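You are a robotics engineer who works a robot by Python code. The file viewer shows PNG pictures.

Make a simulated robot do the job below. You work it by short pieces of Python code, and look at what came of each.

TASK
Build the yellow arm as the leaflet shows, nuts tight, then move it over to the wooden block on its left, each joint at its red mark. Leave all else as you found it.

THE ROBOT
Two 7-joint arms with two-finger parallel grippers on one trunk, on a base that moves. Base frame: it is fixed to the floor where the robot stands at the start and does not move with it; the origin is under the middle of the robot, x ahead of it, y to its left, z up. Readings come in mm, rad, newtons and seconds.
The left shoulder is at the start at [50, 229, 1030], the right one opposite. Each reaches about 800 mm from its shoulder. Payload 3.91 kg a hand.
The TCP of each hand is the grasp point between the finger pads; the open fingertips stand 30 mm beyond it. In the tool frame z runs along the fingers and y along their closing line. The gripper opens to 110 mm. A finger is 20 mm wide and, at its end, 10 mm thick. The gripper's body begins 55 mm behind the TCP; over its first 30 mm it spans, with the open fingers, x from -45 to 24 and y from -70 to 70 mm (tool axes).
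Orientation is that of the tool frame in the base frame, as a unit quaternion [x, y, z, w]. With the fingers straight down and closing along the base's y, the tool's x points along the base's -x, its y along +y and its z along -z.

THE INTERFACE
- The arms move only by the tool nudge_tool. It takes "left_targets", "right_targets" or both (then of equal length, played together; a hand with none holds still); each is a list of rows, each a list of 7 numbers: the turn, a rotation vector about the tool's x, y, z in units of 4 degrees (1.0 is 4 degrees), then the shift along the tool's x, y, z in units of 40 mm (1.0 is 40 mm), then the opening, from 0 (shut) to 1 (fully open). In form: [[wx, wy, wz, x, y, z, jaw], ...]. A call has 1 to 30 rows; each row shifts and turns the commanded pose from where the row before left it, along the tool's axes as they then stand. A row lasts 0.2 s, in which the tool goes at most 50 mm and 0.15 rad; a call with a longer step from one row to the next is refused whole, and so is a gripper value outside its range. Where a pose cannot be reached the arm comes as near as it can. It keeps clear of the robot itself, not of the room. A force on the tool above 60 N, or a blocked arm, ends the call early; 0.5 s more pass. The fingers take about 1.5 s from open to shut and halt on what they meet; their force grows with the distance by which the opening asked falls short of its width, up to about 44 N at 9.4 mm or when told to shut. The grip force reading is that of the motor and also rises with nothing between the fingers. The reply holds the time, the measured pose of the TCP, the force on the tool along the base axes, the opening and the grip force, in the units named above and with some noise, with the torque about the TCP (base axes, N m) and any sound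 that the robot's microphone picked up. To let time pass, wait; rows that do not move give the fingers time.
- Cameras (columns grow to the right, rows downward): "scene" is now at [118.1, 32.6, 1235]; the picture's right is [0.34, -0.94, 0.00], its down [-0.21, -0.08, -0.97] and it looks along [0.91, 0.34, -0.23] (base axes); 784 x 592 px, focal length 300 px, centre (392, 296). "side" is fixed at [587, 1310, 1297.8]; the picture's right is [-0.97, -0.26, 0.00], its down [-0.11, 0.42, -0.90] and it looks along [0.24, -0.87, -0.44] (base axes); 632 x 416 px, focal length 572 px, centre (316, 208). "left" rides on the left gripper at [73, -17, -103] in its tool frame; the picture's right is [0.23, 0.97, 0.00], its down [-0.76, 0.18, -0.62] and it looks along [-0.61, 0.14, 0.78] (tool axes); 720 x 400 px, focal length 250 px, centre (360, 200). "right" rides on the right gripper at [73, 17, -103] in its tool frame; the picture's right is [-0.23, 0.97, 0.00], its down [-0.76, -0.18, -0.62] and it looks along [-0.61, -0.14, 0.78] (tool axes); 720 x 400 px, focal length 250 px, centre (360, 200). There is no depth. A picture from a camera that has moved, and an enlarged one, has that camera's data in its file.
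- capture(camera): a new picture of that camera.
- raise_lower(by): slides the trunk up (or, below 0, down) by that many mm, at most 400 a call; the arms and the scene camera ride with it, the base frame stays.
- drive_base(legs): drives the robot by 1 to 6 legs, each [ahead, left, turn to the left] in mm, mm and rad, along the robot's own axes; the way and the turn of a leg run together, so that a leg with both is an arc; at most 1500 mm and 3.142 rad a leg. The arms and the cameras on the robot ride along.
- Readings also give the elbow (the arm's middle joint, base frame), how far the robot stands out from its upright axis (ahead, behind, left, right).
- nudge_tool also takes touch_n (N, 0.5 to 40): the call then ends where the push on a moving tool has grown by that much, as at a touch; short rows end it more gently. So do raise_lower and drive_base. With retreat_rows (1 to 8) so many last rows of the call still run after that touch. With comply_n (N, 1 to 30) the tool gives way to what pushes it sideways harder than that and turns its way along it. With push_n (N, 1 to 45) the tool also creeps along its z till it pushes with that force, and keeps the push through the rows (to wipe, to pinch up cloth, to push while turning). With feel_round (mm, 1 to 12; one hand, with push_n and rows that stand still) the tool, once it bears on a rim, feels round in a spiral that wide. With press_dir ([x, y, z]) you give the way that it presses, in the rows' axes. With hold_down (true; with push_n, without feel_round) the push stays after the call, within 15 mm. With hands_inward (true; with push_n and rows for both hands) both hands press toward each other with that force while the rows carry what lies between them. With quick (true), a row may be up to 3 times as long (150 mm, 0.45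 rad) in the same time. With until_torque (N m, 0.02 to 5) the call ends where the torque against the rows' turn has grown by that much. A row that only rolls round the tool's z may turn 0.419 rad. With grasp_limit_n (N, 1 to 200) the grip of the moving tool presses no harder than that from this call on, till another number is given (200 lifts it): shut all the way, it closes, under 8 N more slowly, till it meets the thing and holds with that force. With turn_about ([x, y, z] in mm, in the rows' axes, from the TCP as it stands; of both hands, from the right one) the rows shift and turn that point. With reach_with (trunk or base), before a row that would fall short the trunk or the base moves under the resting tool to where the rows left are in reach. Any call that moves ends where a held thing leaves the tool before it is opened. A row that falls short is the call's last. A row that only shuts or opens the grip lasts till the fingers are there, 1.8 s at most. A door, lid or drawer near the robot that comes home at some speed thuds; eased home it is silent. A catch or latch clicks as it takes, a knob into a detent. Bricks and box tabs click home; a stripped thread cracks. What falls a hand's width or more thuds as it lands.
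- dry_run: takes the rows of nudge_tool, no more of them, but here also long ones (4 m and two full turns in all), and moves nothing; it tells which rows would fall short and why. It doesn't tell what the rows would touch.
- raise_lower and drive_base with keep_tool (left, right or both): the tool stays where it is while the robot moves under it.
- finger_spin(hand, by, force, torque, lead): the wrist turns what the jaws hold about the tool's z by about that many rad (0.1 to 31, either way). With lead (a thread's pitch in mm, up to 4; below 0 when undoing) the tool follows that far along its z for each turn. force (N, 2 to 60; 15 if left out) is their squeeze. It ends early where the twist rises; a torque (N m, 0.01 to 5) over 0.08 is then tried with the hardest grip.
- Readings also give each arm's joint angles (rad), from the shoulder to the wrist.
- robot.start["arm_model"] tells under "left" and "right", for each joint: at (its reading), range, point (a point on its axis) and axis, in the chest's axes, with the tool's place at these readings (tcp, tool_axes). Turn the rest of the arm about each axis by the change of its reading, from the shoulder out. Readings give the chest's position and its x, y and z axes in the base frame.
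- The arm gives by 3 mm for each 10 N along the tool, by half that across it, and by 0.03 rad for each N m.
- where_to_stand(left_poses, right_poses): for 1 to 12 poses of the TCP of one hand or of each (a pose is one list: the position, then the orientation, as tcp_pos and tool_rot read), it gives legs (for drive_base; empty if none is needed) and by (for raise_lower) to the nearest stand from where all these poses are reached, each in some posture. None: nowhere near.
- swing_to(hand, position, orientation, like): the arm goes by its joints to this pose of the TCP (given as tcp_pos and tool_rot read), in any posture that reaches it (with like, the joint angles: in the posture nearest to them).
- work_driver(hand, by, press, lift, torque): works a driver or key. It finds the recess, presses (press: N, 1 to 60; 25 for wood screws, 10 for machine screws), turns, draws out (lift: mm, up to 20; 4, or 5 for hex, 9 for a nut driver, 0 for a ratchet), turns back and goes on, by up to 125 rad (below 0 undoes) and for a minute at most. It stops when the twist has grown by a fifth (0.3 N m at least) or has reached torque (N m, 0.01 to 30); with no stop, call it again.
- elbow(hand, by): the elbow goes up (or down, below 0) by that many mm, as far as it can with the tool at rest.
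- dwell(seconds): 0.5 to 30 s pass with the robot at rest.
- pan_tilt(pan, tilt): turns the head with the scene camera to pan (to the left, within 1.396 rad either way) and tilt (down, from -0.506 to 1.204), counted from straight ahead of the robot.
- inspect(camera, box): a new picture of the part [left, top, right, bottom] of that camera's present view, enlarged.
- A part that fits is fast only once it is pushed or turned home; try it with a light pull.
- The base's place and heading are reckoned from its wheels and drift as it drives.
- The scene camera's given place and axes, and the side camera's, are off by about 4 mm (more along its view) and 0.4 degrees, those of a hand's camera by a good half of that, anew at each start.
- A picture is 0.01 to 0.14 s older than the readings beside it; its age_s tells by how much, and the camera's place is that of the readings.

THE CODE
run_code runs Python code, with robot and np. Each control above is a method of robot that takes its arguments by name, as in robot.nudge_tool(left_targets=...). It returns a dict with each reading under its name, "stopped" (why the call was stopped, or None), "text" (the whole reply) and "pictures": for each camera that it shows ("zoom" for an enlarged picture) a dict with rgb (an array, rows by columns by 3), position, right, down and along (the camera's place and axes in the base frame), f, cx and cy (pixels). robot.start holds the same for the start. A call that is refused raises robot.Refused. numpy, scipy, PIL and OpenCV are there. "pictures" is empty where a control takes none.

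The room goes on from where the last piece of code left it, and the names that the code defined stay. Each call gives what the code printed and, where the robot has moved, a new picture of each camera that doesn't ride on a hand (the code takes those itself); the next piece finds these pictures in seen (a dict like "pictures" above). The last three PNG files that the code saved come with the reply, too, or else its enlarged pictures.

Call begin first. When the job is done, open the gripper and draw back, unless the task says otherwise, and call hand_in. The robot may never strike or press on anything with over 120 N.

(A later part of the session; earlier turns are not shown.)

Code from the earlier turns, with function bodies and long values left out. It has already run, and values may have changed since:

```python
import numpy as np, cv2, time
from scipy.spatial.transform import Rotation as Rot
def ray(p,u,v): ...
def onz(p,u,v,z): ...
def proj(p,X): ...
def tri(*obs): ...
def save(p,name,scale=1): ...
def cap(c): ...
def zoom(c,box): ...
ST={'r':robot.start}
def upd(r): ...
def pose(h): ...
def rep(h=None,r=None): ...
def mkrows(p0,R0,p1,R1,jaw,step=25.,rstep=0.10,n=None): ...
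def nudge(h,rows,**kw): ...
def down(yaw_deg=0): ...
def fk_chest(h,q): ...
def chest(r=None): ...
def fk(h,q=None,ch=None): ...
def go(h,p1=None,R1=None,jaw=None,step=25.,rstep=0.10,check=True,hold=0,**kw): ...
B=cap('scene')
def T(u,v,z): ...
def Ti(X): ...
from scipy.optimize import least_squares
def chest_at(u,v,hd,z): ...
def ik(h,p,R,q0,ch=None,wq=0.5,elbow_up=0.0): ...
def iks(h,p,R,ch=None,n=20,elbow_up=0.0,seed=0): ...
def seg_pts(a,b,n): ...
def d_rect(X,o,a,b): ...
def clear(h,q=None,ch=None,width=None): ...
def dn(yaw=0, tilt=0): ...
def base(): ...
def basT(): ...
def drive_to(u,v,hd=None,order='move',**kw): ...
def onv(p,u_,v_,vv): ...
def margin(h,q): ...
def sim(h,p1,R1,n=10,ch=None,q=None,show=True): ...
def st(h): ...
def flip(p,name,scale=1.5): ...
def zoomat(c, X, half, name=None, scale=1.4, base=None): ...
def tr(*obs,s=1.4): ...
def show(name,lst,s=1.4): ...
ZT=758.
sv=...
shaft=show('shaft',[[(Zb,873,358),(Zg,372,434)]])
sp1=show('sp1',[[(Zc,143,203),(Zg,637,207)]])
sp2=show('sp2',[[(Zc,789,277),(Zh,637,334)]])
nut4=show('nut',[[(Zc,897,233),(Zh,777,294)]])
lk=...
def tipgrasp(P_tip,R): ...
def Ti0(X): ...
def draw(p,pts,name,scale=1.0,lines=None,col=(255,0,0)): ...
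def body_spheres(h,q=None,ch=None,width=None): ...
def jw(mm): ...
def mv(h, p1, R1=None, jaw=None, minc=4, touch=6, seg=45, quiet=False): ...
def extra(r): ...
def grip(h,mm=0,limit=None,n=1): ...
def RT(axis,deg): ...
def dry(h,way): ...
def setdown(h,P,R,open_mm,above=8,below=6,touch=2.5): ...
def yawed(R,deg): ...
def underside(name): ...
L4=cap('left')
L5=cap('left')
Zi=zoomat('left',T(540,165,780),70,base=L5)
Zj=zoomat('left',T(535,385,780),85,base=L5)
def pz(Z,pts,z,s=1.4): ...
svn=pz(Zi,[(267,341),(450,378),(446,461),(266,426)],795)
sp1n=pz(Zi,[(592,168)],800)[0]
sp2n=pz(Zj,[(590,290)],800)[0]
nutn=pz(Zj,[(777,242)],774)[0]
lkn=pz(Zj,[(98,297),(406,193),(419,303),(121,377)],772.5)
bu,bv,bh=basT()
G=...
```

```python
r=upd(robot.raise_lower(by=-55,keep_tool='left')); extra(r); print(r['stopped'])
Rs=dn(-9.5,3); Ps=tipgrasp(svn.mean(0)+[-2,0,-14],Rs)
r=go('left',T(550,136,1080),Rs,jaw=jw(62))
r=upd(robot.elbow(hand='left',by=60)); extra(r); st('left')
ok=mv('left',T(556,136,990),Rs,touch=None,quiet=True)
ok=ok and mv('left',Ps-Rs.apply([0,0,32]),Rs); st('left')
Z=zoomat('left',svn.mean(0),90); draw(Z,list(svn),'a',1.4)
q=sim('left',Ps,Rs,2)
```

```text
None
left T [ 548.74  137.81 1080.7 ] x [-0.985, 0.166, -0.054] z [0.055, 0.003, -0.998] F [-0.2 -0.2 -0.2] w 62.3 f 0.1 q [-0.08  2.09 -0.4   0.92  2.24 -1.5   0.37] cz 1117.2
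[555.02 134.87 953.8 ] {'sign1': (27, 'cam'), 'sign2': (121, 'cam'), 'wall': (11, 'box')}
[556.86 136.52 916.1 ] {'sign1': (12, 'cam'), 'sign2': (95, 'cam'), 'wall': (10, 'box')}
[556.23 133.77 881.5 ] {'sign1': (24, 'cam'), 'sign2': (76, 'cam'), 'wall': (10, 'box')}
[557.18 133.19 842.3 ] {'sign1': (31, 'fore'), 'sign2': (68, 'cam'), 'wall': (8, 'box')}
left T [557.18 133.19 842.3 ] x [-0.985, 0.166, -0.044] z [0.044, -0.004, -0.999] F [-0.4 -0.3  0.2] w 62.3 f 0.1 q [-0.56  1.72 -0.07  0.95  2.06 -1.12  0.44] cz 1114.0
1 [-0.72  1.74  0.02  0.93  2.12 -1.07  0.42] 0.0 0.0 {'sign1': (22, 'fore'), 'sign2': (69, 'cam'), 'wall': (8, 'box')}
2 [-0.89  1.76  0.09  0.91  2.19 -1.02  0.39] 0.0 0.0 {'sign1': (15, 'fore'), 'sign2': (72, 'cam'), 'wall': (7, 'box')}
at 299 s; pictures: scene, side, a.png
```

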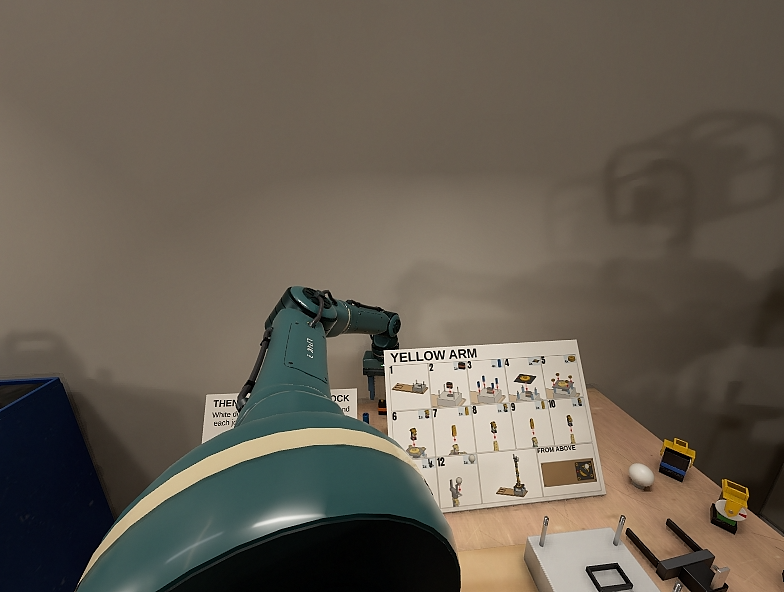

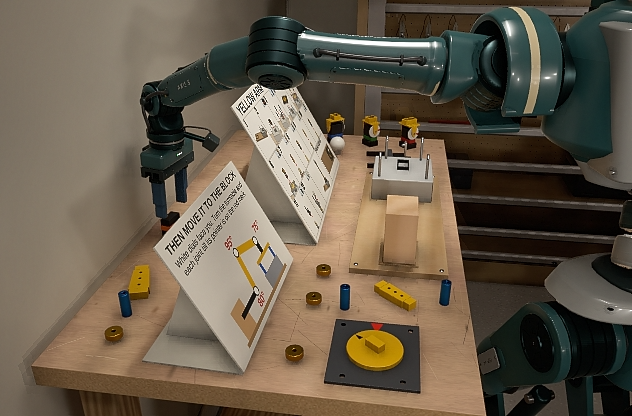

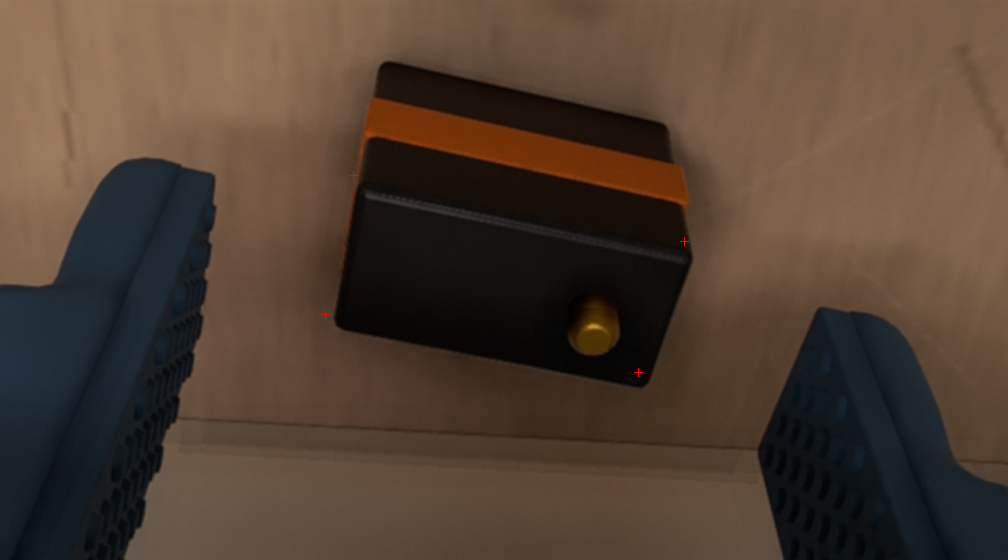

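```python
ok=mv('left',Ps+[1,0.7,0],Rs,touch=4,seg=18); st('left')
if ok:
    Pg,Rg=pose('left'); grip('left',0,20)
    ok=mv('left',Ps-Rs.apply([0,0,35]),Rs,quiet=True)
    ok=ok and mv('left',T(556,136,930),Rs,quiet=True)
    ok=ok and mv('left',T(545,136,1100),Rs,touch=None,quiet=True)
    st('left')
    Rp=yawed(Rs,9.5)
    print(dry('left',[(T(300,60,1100),Rs),(T(90,30,980),Rp),(T(75,30,815),Rp)])[:300])
    q=sim('left',T(300,60,1100),Rs,2);q=sim('left',T(90,30,980),Rp,3,q=q);q=sim('left',T(75,30,815),Rp,3,q=q)
```

```text
[559.59 134.39 826.1 ] {'sign1': (23, 'fore'), 'sign2': (68, 'cam'), 'wall': (7, 'box')}
[558.88 135.45 810.6 ] {'sign1': (14, 'fore'), 'sign2': (72, 'cam'), 'wall': (6, 'box')}
left T [558.88 135.45 810.6 ] x [-0.985, 0.166, -0.054] z [0.055, 0.003, -0.998] F [ 0.3 -0.3  0.4] w 62.3 f 0.1 q [-0.91  1.76  0.12  0.9   2.18 -1.02  0.39] cz 1114.0
grip 39.5 16.2 F [-1.0, -1.1, -0.2] None
left T [ 543.06  137.09 1101.9 ] x [-0.985, 0.166, -0.046] z [0.046, -0.002, -0.999] F [-0.3  0.3 -0.7] w 39.5 f 16.8 q [-0.06  2.09 -0.33  0.9   2.19 -1.57  0.39] cz 1118.2
left hand would fall short: row 11, 12, 13 (row 11: joint 4 at its end (1 is at the shoulder); short by 55.0 mm and 0.0 rad; another posture of the arm reaches the last pose; with reach_with the robot looks for a place from which the rows are in reach)
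1 [ 0.25  2.31 -0.53  1.55  2.25 -1.41  0.76] 0.0 0.0 {'sign1': (45, 'finger'), 'sign2': (148, 'finger'), 'wall': (145, 'box')}
2 [ 0.29  2.47 -0.4   1.95  2.34 -1.3   1.08] 0.0 0.0 {'sign1': (122, 'finger'), 'sign2': (202, 'finger'), 'wall': (266, 'box')}
1 [ 0.25  2.53 -0.33  2.2   2.35 -1.12  1.34] 0.0 0.0 {'sign1': (164, 'finger'), 'sign2': (234, 'finger'), 'wall': (337, 'wristj')}
2 [ 0.12  2.56 -0.16  2.4   2.31 -0.95  1.67] 0.0 0.0 {'sign1': (206, 'finger'), 'sign2': (275, 'finger'), 'wall': (396, 'upper')}
3 [-0.14  2.56  0.14  2.5   2.19 -0.84  2.12] 5.8 0.012 {'sign1': (246, 'finger'), 'sign2': (319, 'finger'), 'wall': (381, 'upper')}
1 [-0.4   2.56  0.17  2.5   1.92 -0.7   2.35] 7.5 0.016 {'sign1': (221, 'finger'), 'sign2': (300, 'finger'), 'wall': (364, 'upper')}
2 [-0.67  2.56  0.2   2.5   1.52 -0.63  2.7 ] 5.2 0.011 {'sign1': (198, 'finger'), 'sign2': (281, 'finger'), 'wall': (349, 'upper')}
3 [-0.96  2.5   0.28  2.47  1.14 -0.71  2.99] 0.0 0.0 {'sign1': (188, 'finger'), 'sign2': (270, 'body'), 'wall': (325, 'upper')}
at 314 s; pictures: scene, side
```

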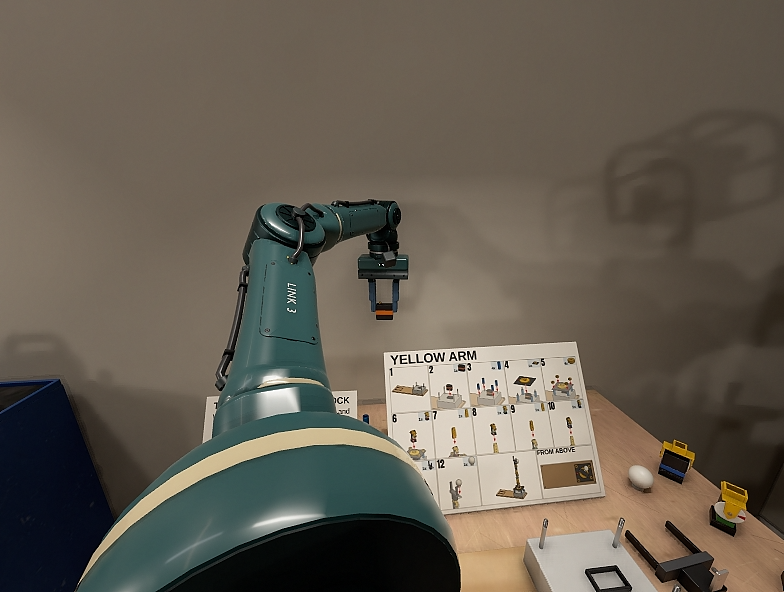

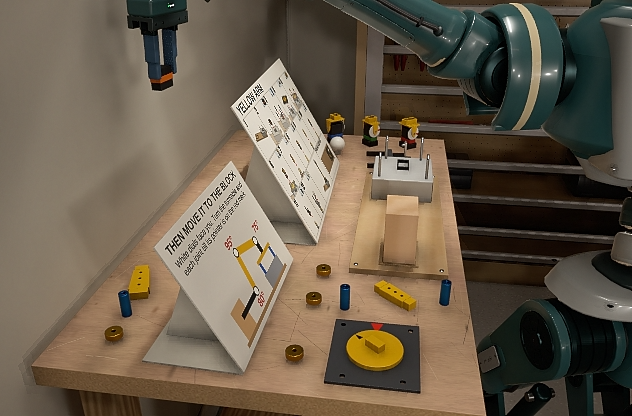

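```python
r=go('left',T(300,40,1100),Rs)
r=go('left',T(150,-110,990),yawed(Rs,-20)); st('left')
ps=[]
for i in range(5):
    r=robot.capture(camera='left'); c=r['pictures']['left']; ps.append(c)
    print(np.round(c['position'],2).tolist(),np.round(c['along'],5).tolist(),r.get('left_tcp_pos'),r.get('left_tool_rot'))
print(r['text'])
save(ps[-1],'a',1.4)
```

```text
left T [ 151.22 -110.27  988.8 ] x [-0.872, 0.487, -0.054] z [0.05, -0.022, -0.999] F [-0.3 -0.1  0.5] w 39.5 f 16.3 q [-0.6   2.37  0.52  1.98  2.04 -1.14  1.52] cz 1117.3
[651.7, 133.5, 1088.1] [0.651, -0.1357, -0.7469] None None
[651.7, 133.5, 1088.1] [0.651, -0.1357, -0.7469] None None
[651.7, 133.5, 1088.1] [0.651, -0.1357, -0.7469] None None
[651.7, 133.5, 1088.1] [0.651, -0.1357, -0.7469] None None
[651.7, 133.5, 1088.1] [0.651, -0.1357, -0.7469] None None
taken
at 319 s; pictures: scene, side, a.png
```

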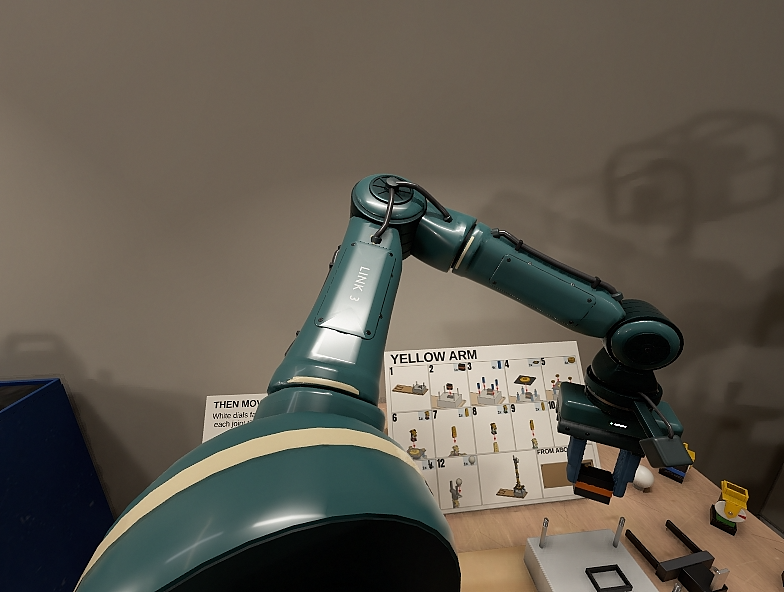

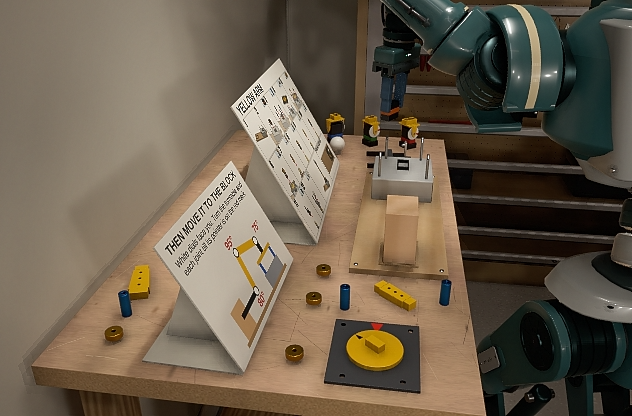

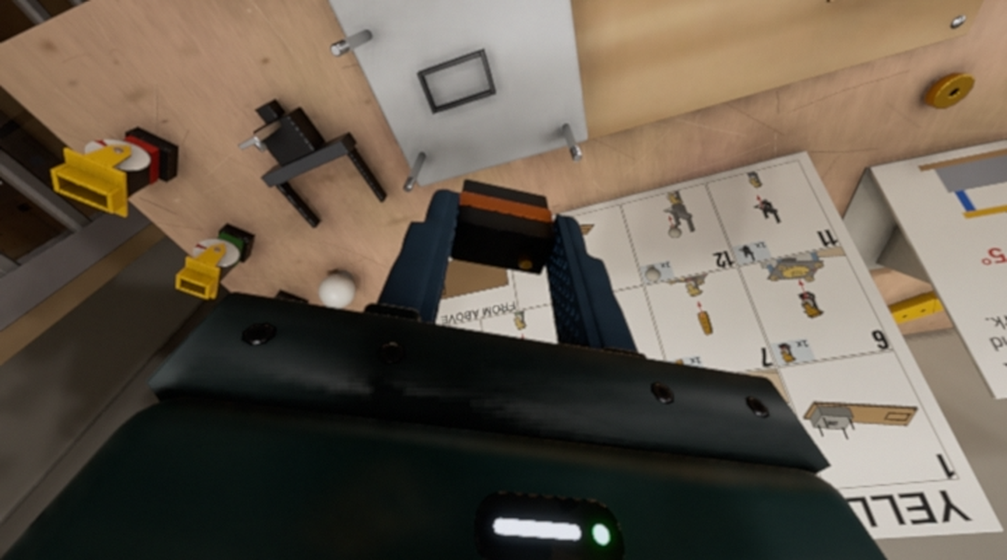

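```python
def campose(c): return np.array(c['position']), np.array([c['right'],c['down'],c['along']]).T
for i in range(6):
    r=upd(robot.dwell(seconds=0.5)); c=cap('left'); p,R=pose('left'); cp,cR=campose(c)
    print(r['left_tcp_pos'],r['left_tool_rot'],cp.tolist(),np.round(c['along'],4).tolist(),R.inv().apply(cp-p),np.round((R.as_matrix().T@cR)[:,2],4).tolist())
```

```text
[731.8, 117.5, 988.6] [0.212, 0.977, -0.003, 0.026] [651.7, 133.3, 1087.9] [0.6508, -0.1349, -0.7472] [  74.16  -18.3  -103.4 ] [-0.6084, 0.143, 0.7807]
[731.8, 117.6, 988.6] [0.212, 0.977, -0.003, 0.026] [651.7, 133.3, 1087.9] [0.6509, -0.1348, -0.7471] [  74.12  -18.39 -103.4 ] [-0.6084, 0.1432, 0.7806]
[731.8, 117.6, 988.6] [0.212, 0.977, -0.003, 0.026] [651.7, 133.3, 1087.9] [0.6509, -0.1349, -0.7471] [  74.12  -18.39 -103.4 ] [-0.6085, 0.1431, 0.7806]
[731.8, 117.6, 988.6] [0.212, 0.977, -0.003, 0.026] [651.7, 133.3, 1087.9] [0.6509, -0.1349, -0.7471] [  74.12  -18.39 -103.4 ] [-0.6085, 0.1431, 0.7806]
[731.8, 117.6, 988.6] [0.212, 0.977, -0.003, 0.026] [651.7, 133.3, 1087.9] [0.6509, -0.1349, -0.7471] [  74.12  -18.39 -103.4 ] [-0.6085, 0.1431, 0.7806]
[731.8, 117.6, 988.6] [0.212, 0.977, -0.004, 0.026] [651.7, 133.3, 1087.9] [0.6509, -0.1349, -0.7471] [  74.08  -18.59 -103.39] [-0.6082, 0.1446, 0.7806]
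at 322 s; pictures: scene, side
```

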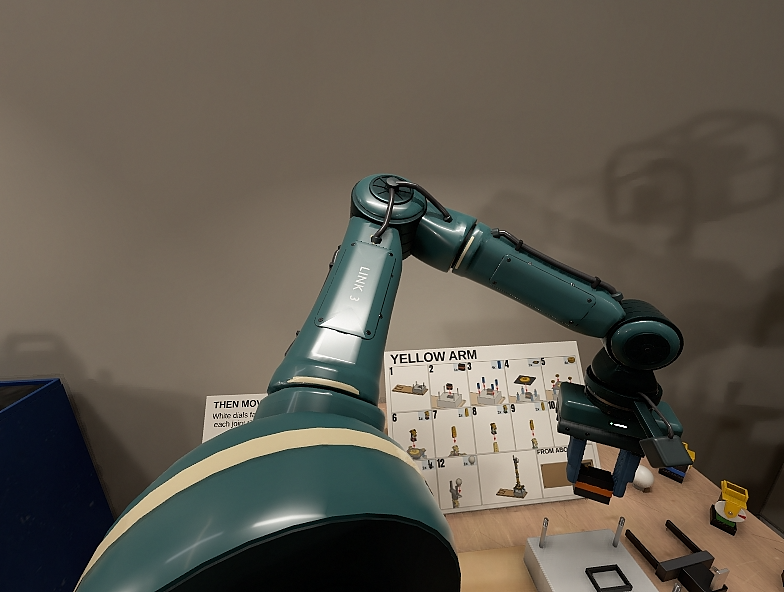

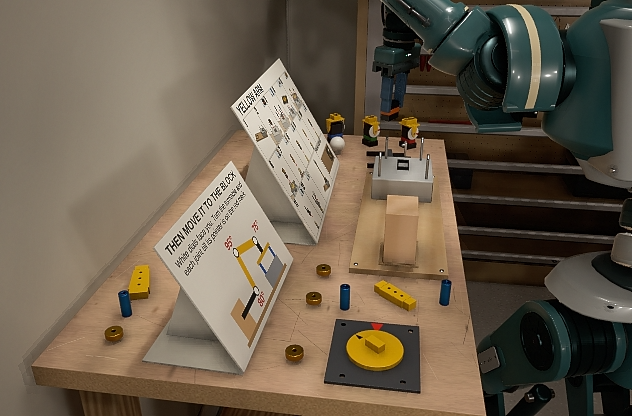

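```python
def tag(c,h):
    if h in ('left','right'):
        c['tcp'],c['R']=pose(h); c['hand']=h
    return c
def settle(): upd(robot.dwell(seconds=0.5))
def cap(c):
    r=robot.capture(camera=c); return tag(r['pictures'][c],c)
def zoom(c,box):
    r=robot.inspect(camera=c,box=[int(b) for b in box]); return tag(r['pictures']['zoom'],c)
CAL=[]
def ori(yaw,tu=0,tv=0): return RT('y',-tu)*RT('x',tv)*dn(yaw)
views=[(200,-110,1000,-30,10,0),(220,-60,960,0,5,0),(210,-170,970,35,10,0),(230,-20,1000,-60,10,-10),(170,-120,940,-10,20,0),(200,-200,1040,10,10,15),(110,-110,940,0,0,0),(120,-130,940,-90,0,0),(130,-100,940,-45,0,-10),(130,-130,930,40,0,0),(180,-100,1000,-130,-10,0),(140,-150,960,-150,0,0)]
for u,v,z,yaw,tu,tv in views:
    try:
        r=go('left',T(u,v,z),ori(yaw,tu,tv))
    except Exception as e:
        print('skip',u,v,z,yaw,str(e)[:100]); continue
    settle()
    a=zoom('left',[150,0,570,233]); CAL.append(a)
    cp,cR=campose(a); print(Ti(a['tcp']),a['R'].inv().apply(cp-a['tcp']),np.round((a['R'].as_matrix().T@cR)[:,2],4).tolist(),min(v[0] for v in clear('left').values()))
im=np.vstack([np.hstack([cv2.resize(c['rgb'],(480,267)) for c in (CAL+[CAL[0]]*3)[i*3:i*3+3]]) for i in range((len(CAL)+2)//3)]); save(im,'a')
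```

```text
[ 200.76 -109.54 1001.  ] [  72.9   -18.44 -101.8 ] [-0.608, 0.1409, 0.7813] 151
[219.26 -61.63 960.5 ] [  74.11  -15.83 -103.04] [-0.6058, 0.1424, 0.7827] 125
[ 209.77 -169.11  969.1 ] [  73.86  -15.99 -103.07] [-0.6074, 0.1408, 0.7817] 125
[ 228.8   -21.29 1001.4 ] [  74.34  -16.69 -102.32] [-0.6051, 0.1411, 0.7835] 117
[ 170.37 -117.61  940.8 ] [  73.92  -16.8  -102.16] [-0.6085, 0.1409, 0.7809] 149
[ 199.92 -201.4  1037.9 ] [  74.39  -15.81 -103.09] [-0.6072, 0.1412, 0.7819] 172
[ 110.21 -109.81  941.9 ] [  74.75  -17.62 -102.82] [-0.6054, 0.1413, 0.7832] 212
[ 120.64 -130.16  940.  ] [  72.87  -16.69 -103.8 ] [-0.6067, 0.1404, 0.7824] 180
[129.68 -99.21 938.9 ] [  74.03  -19.04 -102.61] [-0.6075, 0.1416, 0.7816] 177
[ 130.97 -130.23  931.3 ] [  73.63  -16.19 -101.08] [-0.6071, 0.1407, 0.782] 174
[ 179.27 -101.4  1000.1 ] [  74.12  -17.98 -102.62] [-0.6065, 0.142, 0.7823] 160
[ 138.62 -150.05  959.9 ] [  73.4   -18.03 -101.74] [-0.6061, 0.1443, 0.7823] 184
at 359 s; pictures: scene, side, a.png
```

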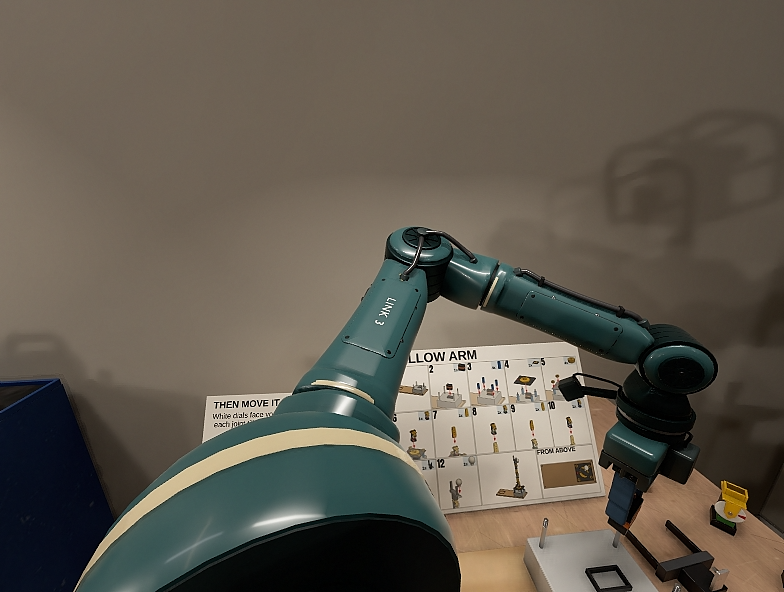

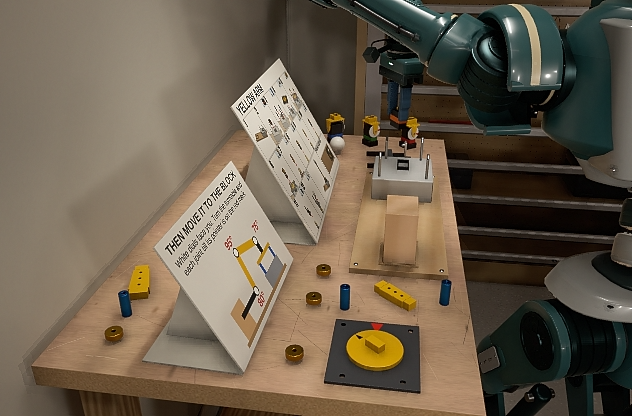

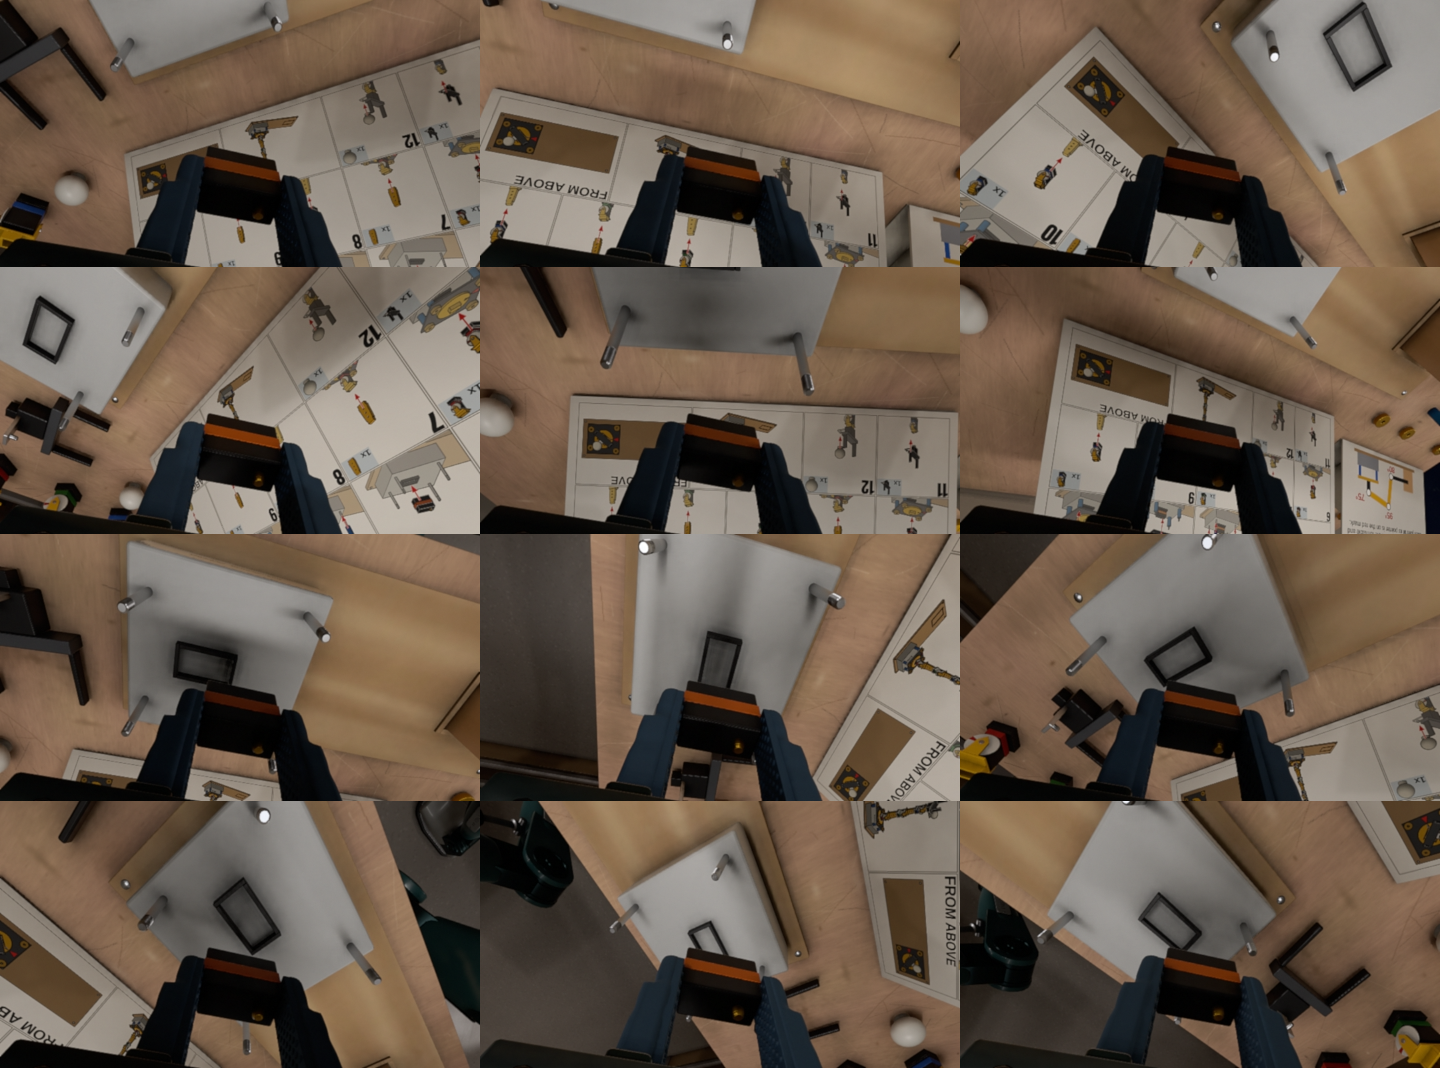

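```python
def feats(c,maskfn=None):
    g=cv2.cvtColor(c['rgb'].astype(np.uint8),cv2.COLOR_RGB2GRAY)
    g=cv2.createCLAHE(2.0,(4,4)).apply(g)
    m=np.full(g.shape,255,np.uint8)
    if maskfn is not None: m=maskfn(m)
    k,d=cv2.SIFT_create(contrastThreshold=0.02).detectAndCompute(g,m)
    return np.array([p.pt for p in k])+0.5-0.25,d
def maskL(m):
    cv2.fillPoly(m,[np.array([[0,345],[190,345],[270,215],[420,215],[470,260],[530,400],[0,400]])],0); return m
def tracks(CAL,maskfn,tol=2.5):
    F=[feats(c,maskfn) for c in CAL]; bf=cv2.BFMatcher(); pairs=[]
    for i in range(len(CAL)):
        for j in range(i+1,len(CAL)):
            for a,b in bf.knnMatch(F[i][1],F[j][1],k=2):
                if a.distance<0.7*b.distance:
                    X,e=tri((CAL[i],*F[i][0][a.queryIdx]),(CAL[j],*F[j][0][a.trainIdx]))
                    if max(e)<tol and 740<X[2]<1100: pairs.append((i,j,F[i][0][a.queryIdx],F[j][0][a.trainIdx]))
    return pairs
PR=tracks(CAL,maskL); print(len(PR))
from collections import Counter
print(Counter((i,j) for i,j,_,_ in PR))
def epi(x,CAL,PR,src='cam',k1=0):
    dR=Rot.from_rotvec(x[:3]).as_matrix(); dt=x[3:6]; Ps=[]
    for c in CAL:
        if src=='cam': cp,cR=campose(c)
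        else: cp,cR=c['tcp']+c['R'].apply(CT0),c['R'].as_matrix()@CR0
        Ps.append((cp+cR@dt,cR@dR))
    I=np.array([p[0] for p in PR]);J=np.array([p[1] for p in PR]);A=np.array([p[2] for p in PR]);Bb=np.array([p[3] for p in PR])
    K=np.array([[c['cx'],c['cy'],c['f']] for c in CAL]);Pp=np.array([p[0] for p in Ps]);Rr=np.array([p[1] for p in Ps])
    def d(I,A):
        n=(A-K[I,:2])/K[I,2:]; v=np.c_[n,np.ones(len(n))]; v/=np.linalg.norm(v,axis=1)[:,None]; return np.einsum('nij,nj->ni',Rr[I],v)
    d1,d2=d(I,A),d(J,Bb); n=np.cross(d1,d2); n/=np.linalg.norm(n,axis=1)[:,None]
    return np.einsum('ni,ni->n',n,Pp[J]-Pp[I])
CT0=np.mean([c['R'].inv().apply(campose(c)[0]-c['tcp']) for c in CAL],0)
CR0=Rot.from_matrix([c['R'].as_matrix().T@campose(c)[1] for c in CAL]).mean().as_matrix()
print(CT0,np.round(CR0,4).tolist())
for src in ('cam','tcp'):
    s=least_squares(epi,np.zeros(6),args=(CAL,PR,src),loss='soft_l1',f_scale=0.3,x_scale=[.01]*3+[1]*3)
    print(src,np.degrees(s.x[:3]),s.x[3:],'med before',np.median(abs(epi(np.zeros(6),CAL,PR,src))),'after',np.median(abs(s.fun)))
```

```text
1832
Counter({(0, 3): 167, (0, 4): 153, (1, 2): 112, (1, 4): 94, (7, 10): 91, (2, 5): 89, (0, 1): 83, (1, 7): 73, (1, 5): 66, (4, 5): 56, (3, 4): 54, (1, 10): 51, (0, 8): 50, (1, 9): 47, (3, 8): 37, (5, 7): 36, (0, 5): 34, (2, 7): 30, (2, 9): 30, (9, 10): 27, (2, 4): 24, (4, 8): 24, (7, 9): 23, (10, 11): 23, (0, 7): 22, (4, 7): 22, (0, 10): 21, (2, 10): 19, (3, 11): 19, (1, 11): 18, (4, 6): 18, (4, 10): 16, (7, 11): 16, (0, 2): 15, (0, 11): 15, (4, 9): 12, (4, 11): 10, (7, 8): 10, (0, 9): 9, (3, 10): 9, (1, 3): 8, (3, 7): 8, (0, 6): 7, (2, 11): 7, (5, 8): 7, (5, 10): 7, (6, 8): 7, (6, 9): 7, (9, 11): 7, (2, 6): 6, (3, 5): 5, (5, 9): 5, (1, 6): 4, (8, 10): 4, (1, 8): 3, (2, 3): 3, (3, 9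): 3, (5, 6): 3, (3, 6): 2, (5, 11): 2, (2, 8): 1, (8, 11): 1})
[  73.86  -17.09 -102.51] [[0.2272, -0.7617, -0.6068], [0.9738, 0.1778, 0.1415], [0.0001, -0.6231, 0.7822]]
cam [ 0.04  0.07 -0.06] [-0.16 -2.27  3.62] med before 0.7923053630648447 after 0.7512657055634069
tcp [-0.19 -0.09  0.07] [ 0.19 -1.25  2.38] med before 0.7156020640502732 after 0.47739288329445984
at 359 s; pictures: none, as the robot has not moved
```

```python
from scipy.sparse import lil_matrix
def build(PR):
    par={}
    def key(i,p): return (i,round(p[0],1),round(p[1],1))
    def find(a):
        while par.setdefault(a,a)!=a: a=par[a]
        return a
    for i,j,a,b in PR: par[find(key(i,a))]=find(key(j,b))
    G={}
    for k in list(par): G.setdefault(find(k),[]).append(k)
    return [g for g in G.values() if len({k[0] for k in g})==len(g) and len(g)>=2]
def BA(CAL,TR,sp=1.5,sr=0.006):
    n=len(CAL);X0=np.array([tri(*[(CAL[i],u,v) for i,u,v in g])[0] for g in TR])
    ci=np.array([k[0] for g in TR for k in g]);pi=np.array([t for t,g in enumerate(TR) for k in g]);uv=np.array([k[1:] for g in TR for k in g])
    K=np.array([[c['cx'],c['cy'],c['f']] for c in CAL]);P0=np.array([campose(c)[0] for c in CAL]);R0=Rot.from_matrix([campose(c)[1] for c in CAL])
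    def unpack(x):
        c=x[:6*n].reshape(n,6); return P0+c[:,3:],R0*Rot.from_rotvec(c[:,:3]/200),X0+x[6*n:].reshape(-1,3)
    def f(x):
        P,R,X=unpack(x);Y=R[ci].inv().apply(X[pi]-P[ci]);e=K[ci,:2]+K[ci,2:]*Y[:,:2]/Y[:,2:]-uv
        c=x[:6*n].reshape(n,6)
        return np.r_[e.ravel()/0.4,(c[:,:3]/200/sr).ravel()*0.3,(c[:,3:]/sp).ravel()*0.3]
    A=lil_matrix((2*len(ci)+6*n,6*n+3*len(TR)),dtype=int);k=np.arange(len(ci))
    for d in range(2):
        for s in range(6):A[2*k+d,6*ci+s]=1
        for s in range(3):A[2*k+d,6*n+3*pi+s]=1
    for i in range(n):
        for s in range(3): A[2*len(ci)+3*i+s,6*i+s]=1; A[2*len(ci)+3*n+3*i+s,6*i+3+s]=1
    s=least_squares(f,np.zeros(A.shape[1]),jac_sparsity=A,loss='soft_l1',max_nfev=150,x_scale='jac',tr_options={'atol':1e-9,'btol':1e-9})
    print('BA med px',np.median(abs(s.fun[:2*len(ci)]))*0.4,s.nfev,np.bincount(ci))
    return unpack(s.x)
t0=time.time();TR=build(PR);print(len(TR));Pv,Rv_,Xv=BA(CAL,TR);print(time.time()-t0)
def handeye(CAL,Pv,Rv,src):
    def f(x):
        W=Rot.from_rotvec(x[6:9]);out=[]
        for c,P,R in zip(CAL,Pv,Rv):
            if src=='cam': cp,cR=campose(c)
            else: cp,cR=c['tcp']+c['R'].apply(CT0),c['R'].as_matrix()@CR0
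            p=cp+cR@x[3:6];Rr=Rot.from_matrix(cR)*Rot.from_rotvec(x[:3])
            m=Pv.mean(0); p2=m+W.apply(P-m)*(1+x[12])+x[9:12]
            out.append(np.r_[p-p2,((W*R).inv()*Rr).as_rotvec()*400])
        return np.r_[np.array(out).ravel(),x[3:6]/2.5*0.7,x[:3]/0.004*0.7]
    s=least_squares(f,np.zeros(13)); e=s.fun[:-6].reshape(-1,6)
    print(src,np.degrees(s.x[:3]),s.x[3:6],'scale',s.x[12],'rms',e.std(0)); return s.x,e
for src in ('cam','tcp'): x,e=handeye(CAL,Pv,Rv_,src); print(e)
```

```text
743
BA med px 0.10446901355837213 150 [306 279 165 221 246 175  40 143  77  74 123  67]
4.779122352600098
cam [-0.23  0.42 -0.19] [-1.95 -0.67  1.04] scale 0.0023144541471248094 rms [1.29 1.77 1.39 1.27 2.31 0.7 ]
[[-0.57 -3.25 -1.42 -2.25  2.75  1.06]
 [ 2.   -0.23  1.19  1.3   1.28 -0.  ]
 [ 0.35 -0.69  0.98  0.04  0.33  0.25]
 [-0.1  -1.52  0.01  1.4   2.13 -0.12]
 [ 0.31 -1.19  0.51  0.5   1.64  0.29]
 [-0.81 -0.71  0.46 -0.57  0.77 -0.23]
 [-0.6   2.59  0.79  2.37 -3.19  0.33]
 [ 1.43  0.17  2.31  0.19 -1.66 -1.41]
 [-2.62 -0.05 -0.94 -1.14  0.66  1.02]
 [-1.68  3.74 -3.22  0.68 -5.79  0.46]
 [ 0.81  1.17  0.32 -0.76  0.54 -0.38]
 [ 1.47 -0.02 -0.99 -1.44 -0.01 -1.02]]
tcp [-0.21  0.42 -0.17] [-1.92 -1.19  2.26] scale 0.0010093128271562303 rms [1.14 1.76 0.84 1.06 2.34 0.96]
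[[-1.19 -1.49 -0.67 -1.82  3.05  1.29]
 [ 2.1  -1.15  0.66  0.94  0.72  1.14]
 [ 0.88 -1.23  0.63  0.47  0.53  0.28]
 [-0.44 -2.16  0.33  0.38  2.18 -0.28]
 [ 0.21 -1.32  0.91  1.22  2.    0.36]
 [-0.08 -1.1   0.02 -0.32  0.82 -0.5 ]
 [-0.25  3.38  0.39  1.7  -3.4  -0.46]
 [ 0.32  0.97  0.93 -0.11 -1.08 -1.5 ]
 [-1.7   1.11 -1.35 -0.93  0.64  1.77]
 [-1.77  3.25 -1.82  0.99 -5.65  0.08]
 [ 0.4   0.37  0.19 -0.85  0.53 -1.1 ]
 [ 1.52 -0.63 -0.22 -1.39 -0.91 -0.84]]
at 359 s; pictures: none, as the robot has not moved
```

```python
import scipy.sparse as sps
from scipy.sparse.linalg import spsolve
def BA(CAL,TR,sp=5,sr=0.02,it=25):
    n=len(CAL);X=np.array([tri(*[(CAL[i],u,v) for i,u,v in g])[0] for g in TR]);m=len(X)
    ci=np.array([k[0] for g in TR for k in g]);pi=np.array([t for t,g in enumerate(TR) for k in g]);uv=np.array([k[1:] for g in TR for k in g])
    K=np.array([[c['cx'],c['cy'],c['f']] for c in CAL]);P0=np.array([campose(c)[0] for c in CAL]);R0=Rot.from_matrix([campose(c)[1] for c in CAL])
    P=P0.copy();R=R0;N=len(ci)
    for k in range(it):
        Rm=R.as_matrix()[ci];Y=np.einsum('nji,nj->ni',Rm,X[pi]-P[ci]);e=K[ci,:2]+K[ci,2:]*Y[:,:2]/Y[:,2:]-uv
        w=1/0.25/np.sqrt(1+(np.linalg.norm(e,axis=1)/0.4)**2)
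        Jp=np.zeros((N,2,3));Jp[:,0,0]=Jp[:,1,1]=1/Y[:,2];Jp[:,:,2]=-Y[:,:2]/Y[:,2:]**2;Jp*=(K[ci,2]*w)[:,None,None]
        S=np.zeros((N,3,3));S[:,0,1]=-Y[:,2];S[:,0,2]=Y[:,1];S[:,1,0]=Y[:,2];S[:,1,2]=-Y[:,0];S[:,2,0]=-Y[:,1];S[:,2,1]=Y[:,0]
        JX=Jp@Rm.transpose(0,2,1);J=np.concatenate([Jp@S,-JX,JX],2)
        cols=np.concatenate([6*ci[:,None]+np.arange(6),6*n+3*pi[:,None]+np.arange(3)],1)
        A=sps.csr_matrix((J.ravel(),(np.repeat(np.arange(2*N),9),np.repeat(cols[:,None,:],2,1).ravel())),shape=(2*N,6*n+3*m))
        pr=np.r_[np.tile([1/sr**2]*3+[1/sp**2]*3,n),np.full(3*m,1e-4)]
        dev=np.r_[np.c_[(R0.inv()*R).as_rotvec(),P-P0].ravel(),np.zeros(3*m)]
        dx=spsolve((A.T@A+sps.diags(pr)).tocsc(),-A.T@(e*w[:,None]).ravel()-pr*dev)
        c=dx[:6*n].reshape(n,6);R=R*Rot.from_rotvec(c[:,:3]);P=P+c[:,3:];X=X+dx[6*n:].reshape(-1,3)
    print('med px',np.median(np.linalg.norm(e,axis=1)),'last step',abs(c[:,3:]).max())
    return P,R,X
Pv,Rv_,Xv=BA(CAL,TR)
for src in ('cam','tcp'): x,e=handeye(CAL,Pv,Rv_,src); print(e)
```

```text
med px 0.1395397986919098 last step 0.0028787240641272626
cam [-0.14  0.25 -0.06] [-1.34  1.03 -0.47] scale -0.002575080210593149 rms [0.85 0.85 1.17 1.09 1.09 0.62]
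[[ 1.37 -1.06 -0.27  0.27  0.21  0.08]
 [ 0.73  0.47  0.64  0.17 -0.02 -0.27]
 [-0.42  0.    0.43 -0.71 -0.17  0.01]
 [-0.18 -0.23 -0.33  0.74  0.34 -0.18]
 [-0.33  0.04  0.45  0.17  0.37  0.07]
 [-0.19  0.01 -0.03  0.31  0.71  0.16]
 [-0.2  -1.67  0.95  1.43  0.5   0.13]
 [ 0.94 -1.    1.74  0.63 -0.25 -0.45]
 [ 0.2   0.33  0.63  1.5  -0.54 -0.46]
 [-2.16  0.85 -3.2  -2.38 -3.33 -1.25]
 [-0.15  0.88 -0.04 -0.35  1.07  0.98]
 [ 0.39  1.38 -0.97 -1.59  0.79  1.25]]
tcp [-0.12  0.24 -0.03] [-1.31  0.55  0.72] scale -0.0039048457119944123 rms [0.86 0.68 0.65 1.01 1.07 0.74]
[[ 0.75  0.7   0.47  0.69  0.51  0.3 ]
 [ 0.84 -0.45  0.11 -0.19 -0.57  0.87]
 [ 0.11 -0.53  0.08 -0.27  0.03  0.03]
 [-0.54 -0.86 -0.01 -0.29  0.39 -0.34]
 [-0.43 -0.09  0.86  0.89  0.74  0.14]
 [ 0.55 -0.4  -0.47  0.57  0.76 -0.11]
 [ 0.14 -0.87  0.55  0.75  0.29 -0.66]
 [-0.17 -0.2   0.35  0.33  0.33 -0.54]
 [ 1.11  1.49  0.22  1.72 -0.57  0.29]
 [-2.25  0.37 -1.8  -2.06 -3.2  -1.63]
 [-0.56  0.08 -0.16 -0.44  1.07  0.26]
 [ 0.44  0.76 -0.2  -1.53 -0.11  1.42]]
at 359 s; pictures: none, as the robot has not moved
```

```python
keep=[0,1,2,3,4,5,6,7,8,10,11]
xs=[handeye([CAL[i] for i in keep],Pv[keep],Rv_[keep],s)[0] for s in ('cam','tcp')]
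xm=np.mean(xs,0)
NOM={'left':(CT0.copy(),CR0.copy())}
MNT={'left':(CT0+CR0@xm[3:6],CR0@Rot.from_rotvec(xm[:3]).as_matrix())}
print(MNT['left'][0])
def setpose(c,p,M): c['position']=np.array(p);c['right'],c['down'],c['along']=M[:,0],M[:,1],M[:,2]
def tag(c,h):
    if h in ('left','right'):
        c['raw']=campose(c); c['tcp0'],c['R0']=pose(h); c['hand']=h
        if h in NOM:
            t,M=NOM[h]; R2=Rot.from_matrix(c['raw'][1]@M.T)
            R=Rot.from_quat([R2.as_quat(),c['R0'].as_quat()]).mean(weights=[0.6,0.4])
            p=0.5*(c['tcp0']+c['raw'][0]-R.apply(t))
            c['tcp'],c['R']=p,R
            t,M=MNT[h]; setpose(c,p+R.apply(t),R.as_matrix()@M)
        else: c['tcp'],c['R']=c['tcp0'],c['R0']
    return c
def intool(c):
    d=dict(c); t,M=MNT[c['hand']]; setpose(d,t,M); return d
V=[]
for u,v,z,yaw in [(150,-165,945,-100),(165,-115,945,0),(150,-70,945,40)]:
    go('left',T(u,v,z),dn(yaw)); settle()
    c=cap('left'); V.append((zoomat('left',T(110,-122,822),60,base=c),zoomat('left',T(110,-115,850),170,base=c)))
for n,(a,b) in zip('abc',V): save(a,n,1.4)
```

```text
cam [-0.14  0.13 -0.06] [-0.89  0.61  0.66] scale -0.006199450521708541 rms [0.63 0.76 0.59 0.77 0.47 0.45]
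tcp [-0.12  0.11 -0.02] [-0.8  -0.09  1.84] scale -0.006722205333563595 rms [0.52 0.64 0.29 0.66 0.57 0.56]
[  72.71  -17.69 -101.7 ]
at 368 s; pictures: scene, side, a.png, b.png, c.png
```

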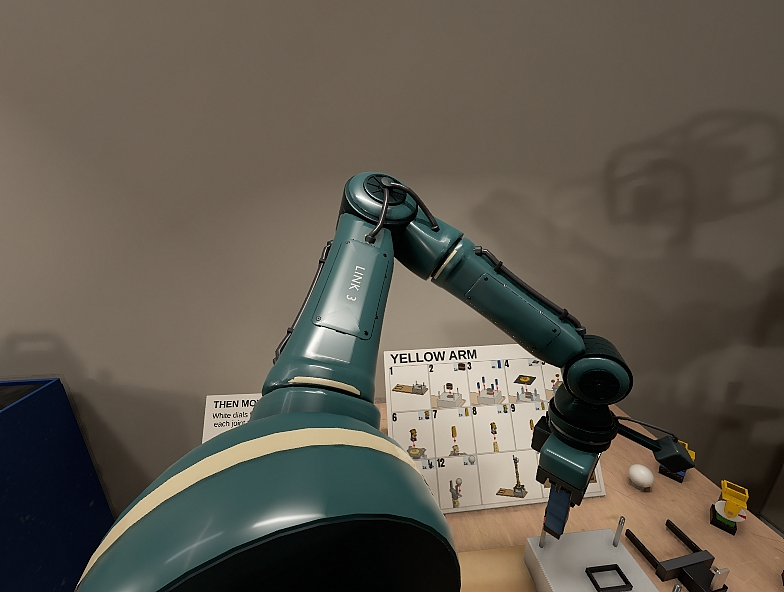

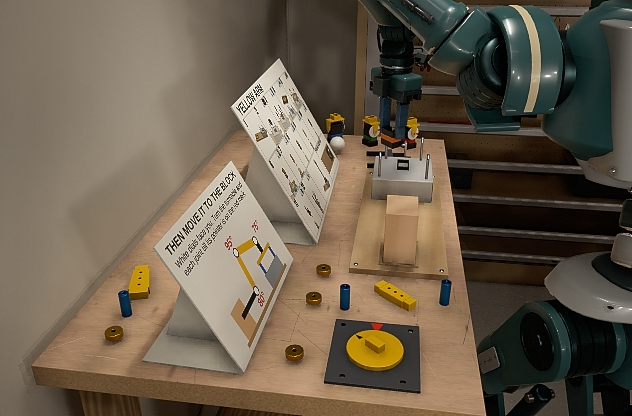

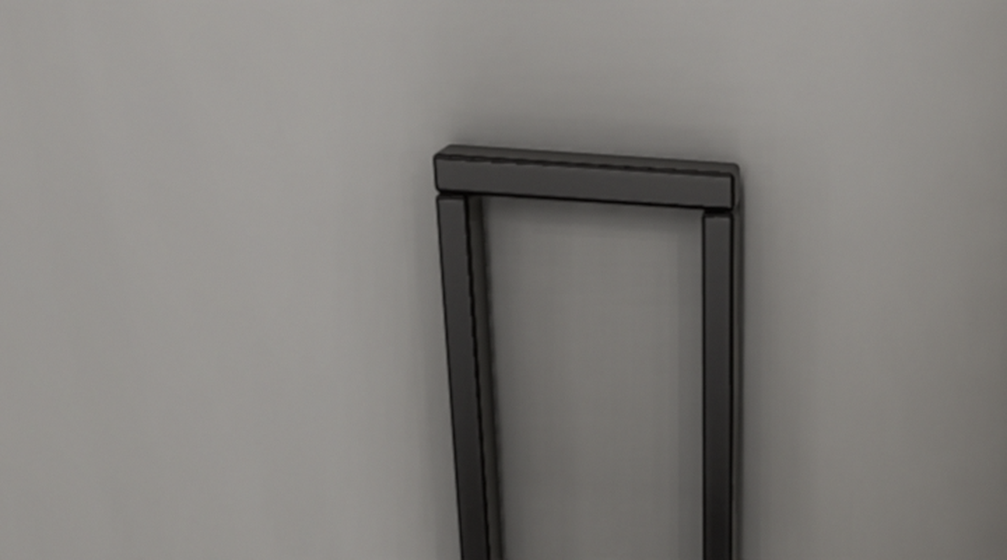

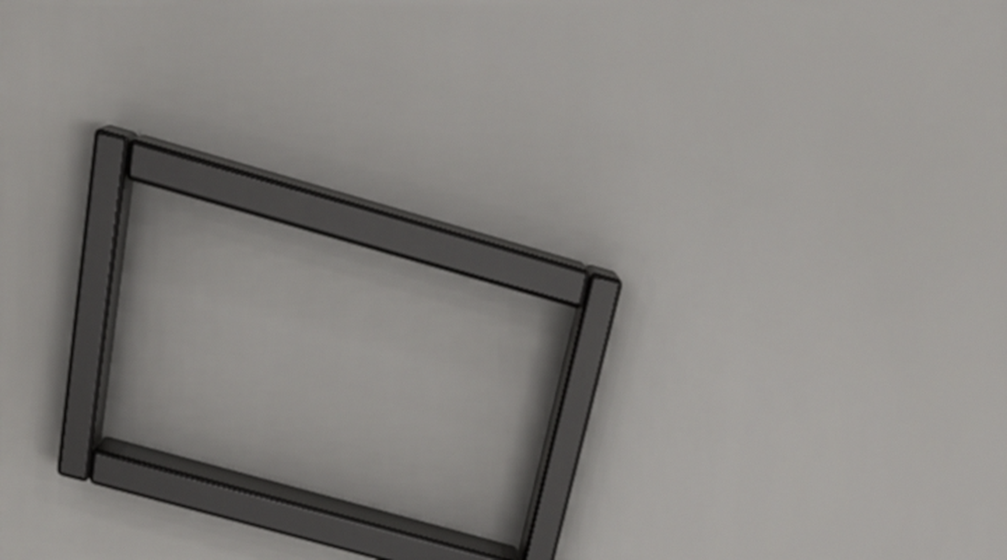

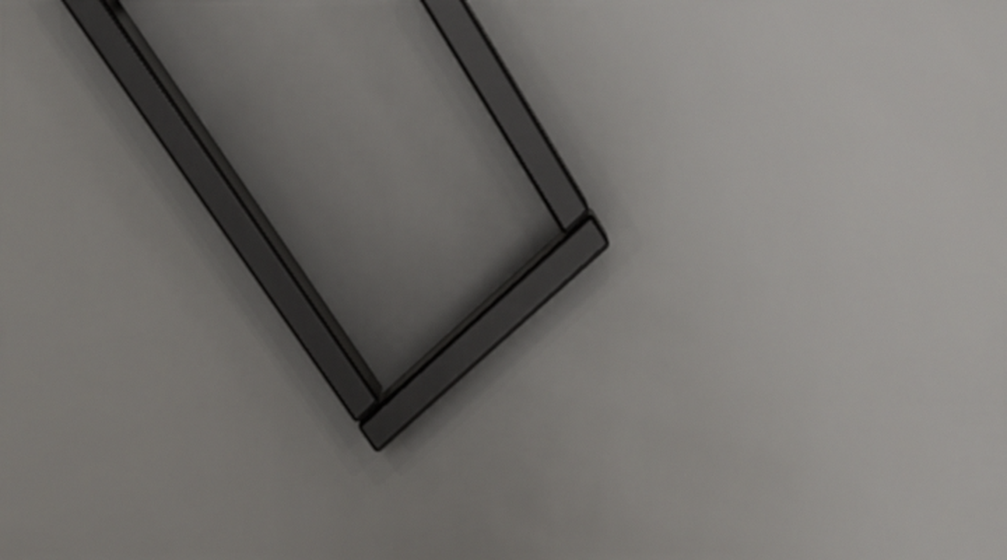

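```python
for n,(a,b) in zip('abc',V): save(b,n,1.4)
show('pk',[[(V[0][0],434,156),(V[1][0],622,284)],[(V[1][0],622,284),(V[2][0],609,243)]])
```

```text
pk [ 107.11 -112.    833.07] [0.61, 0.61]
pk [ 106.41 -113.74  848.9 ] [0.24, 0.24]
  centre [ 106.76 -112.87  840.99] len [15.94 15.94] ang [-111.83   68.17]
at 368 s; pictures: a.png, b.png, c.png
```

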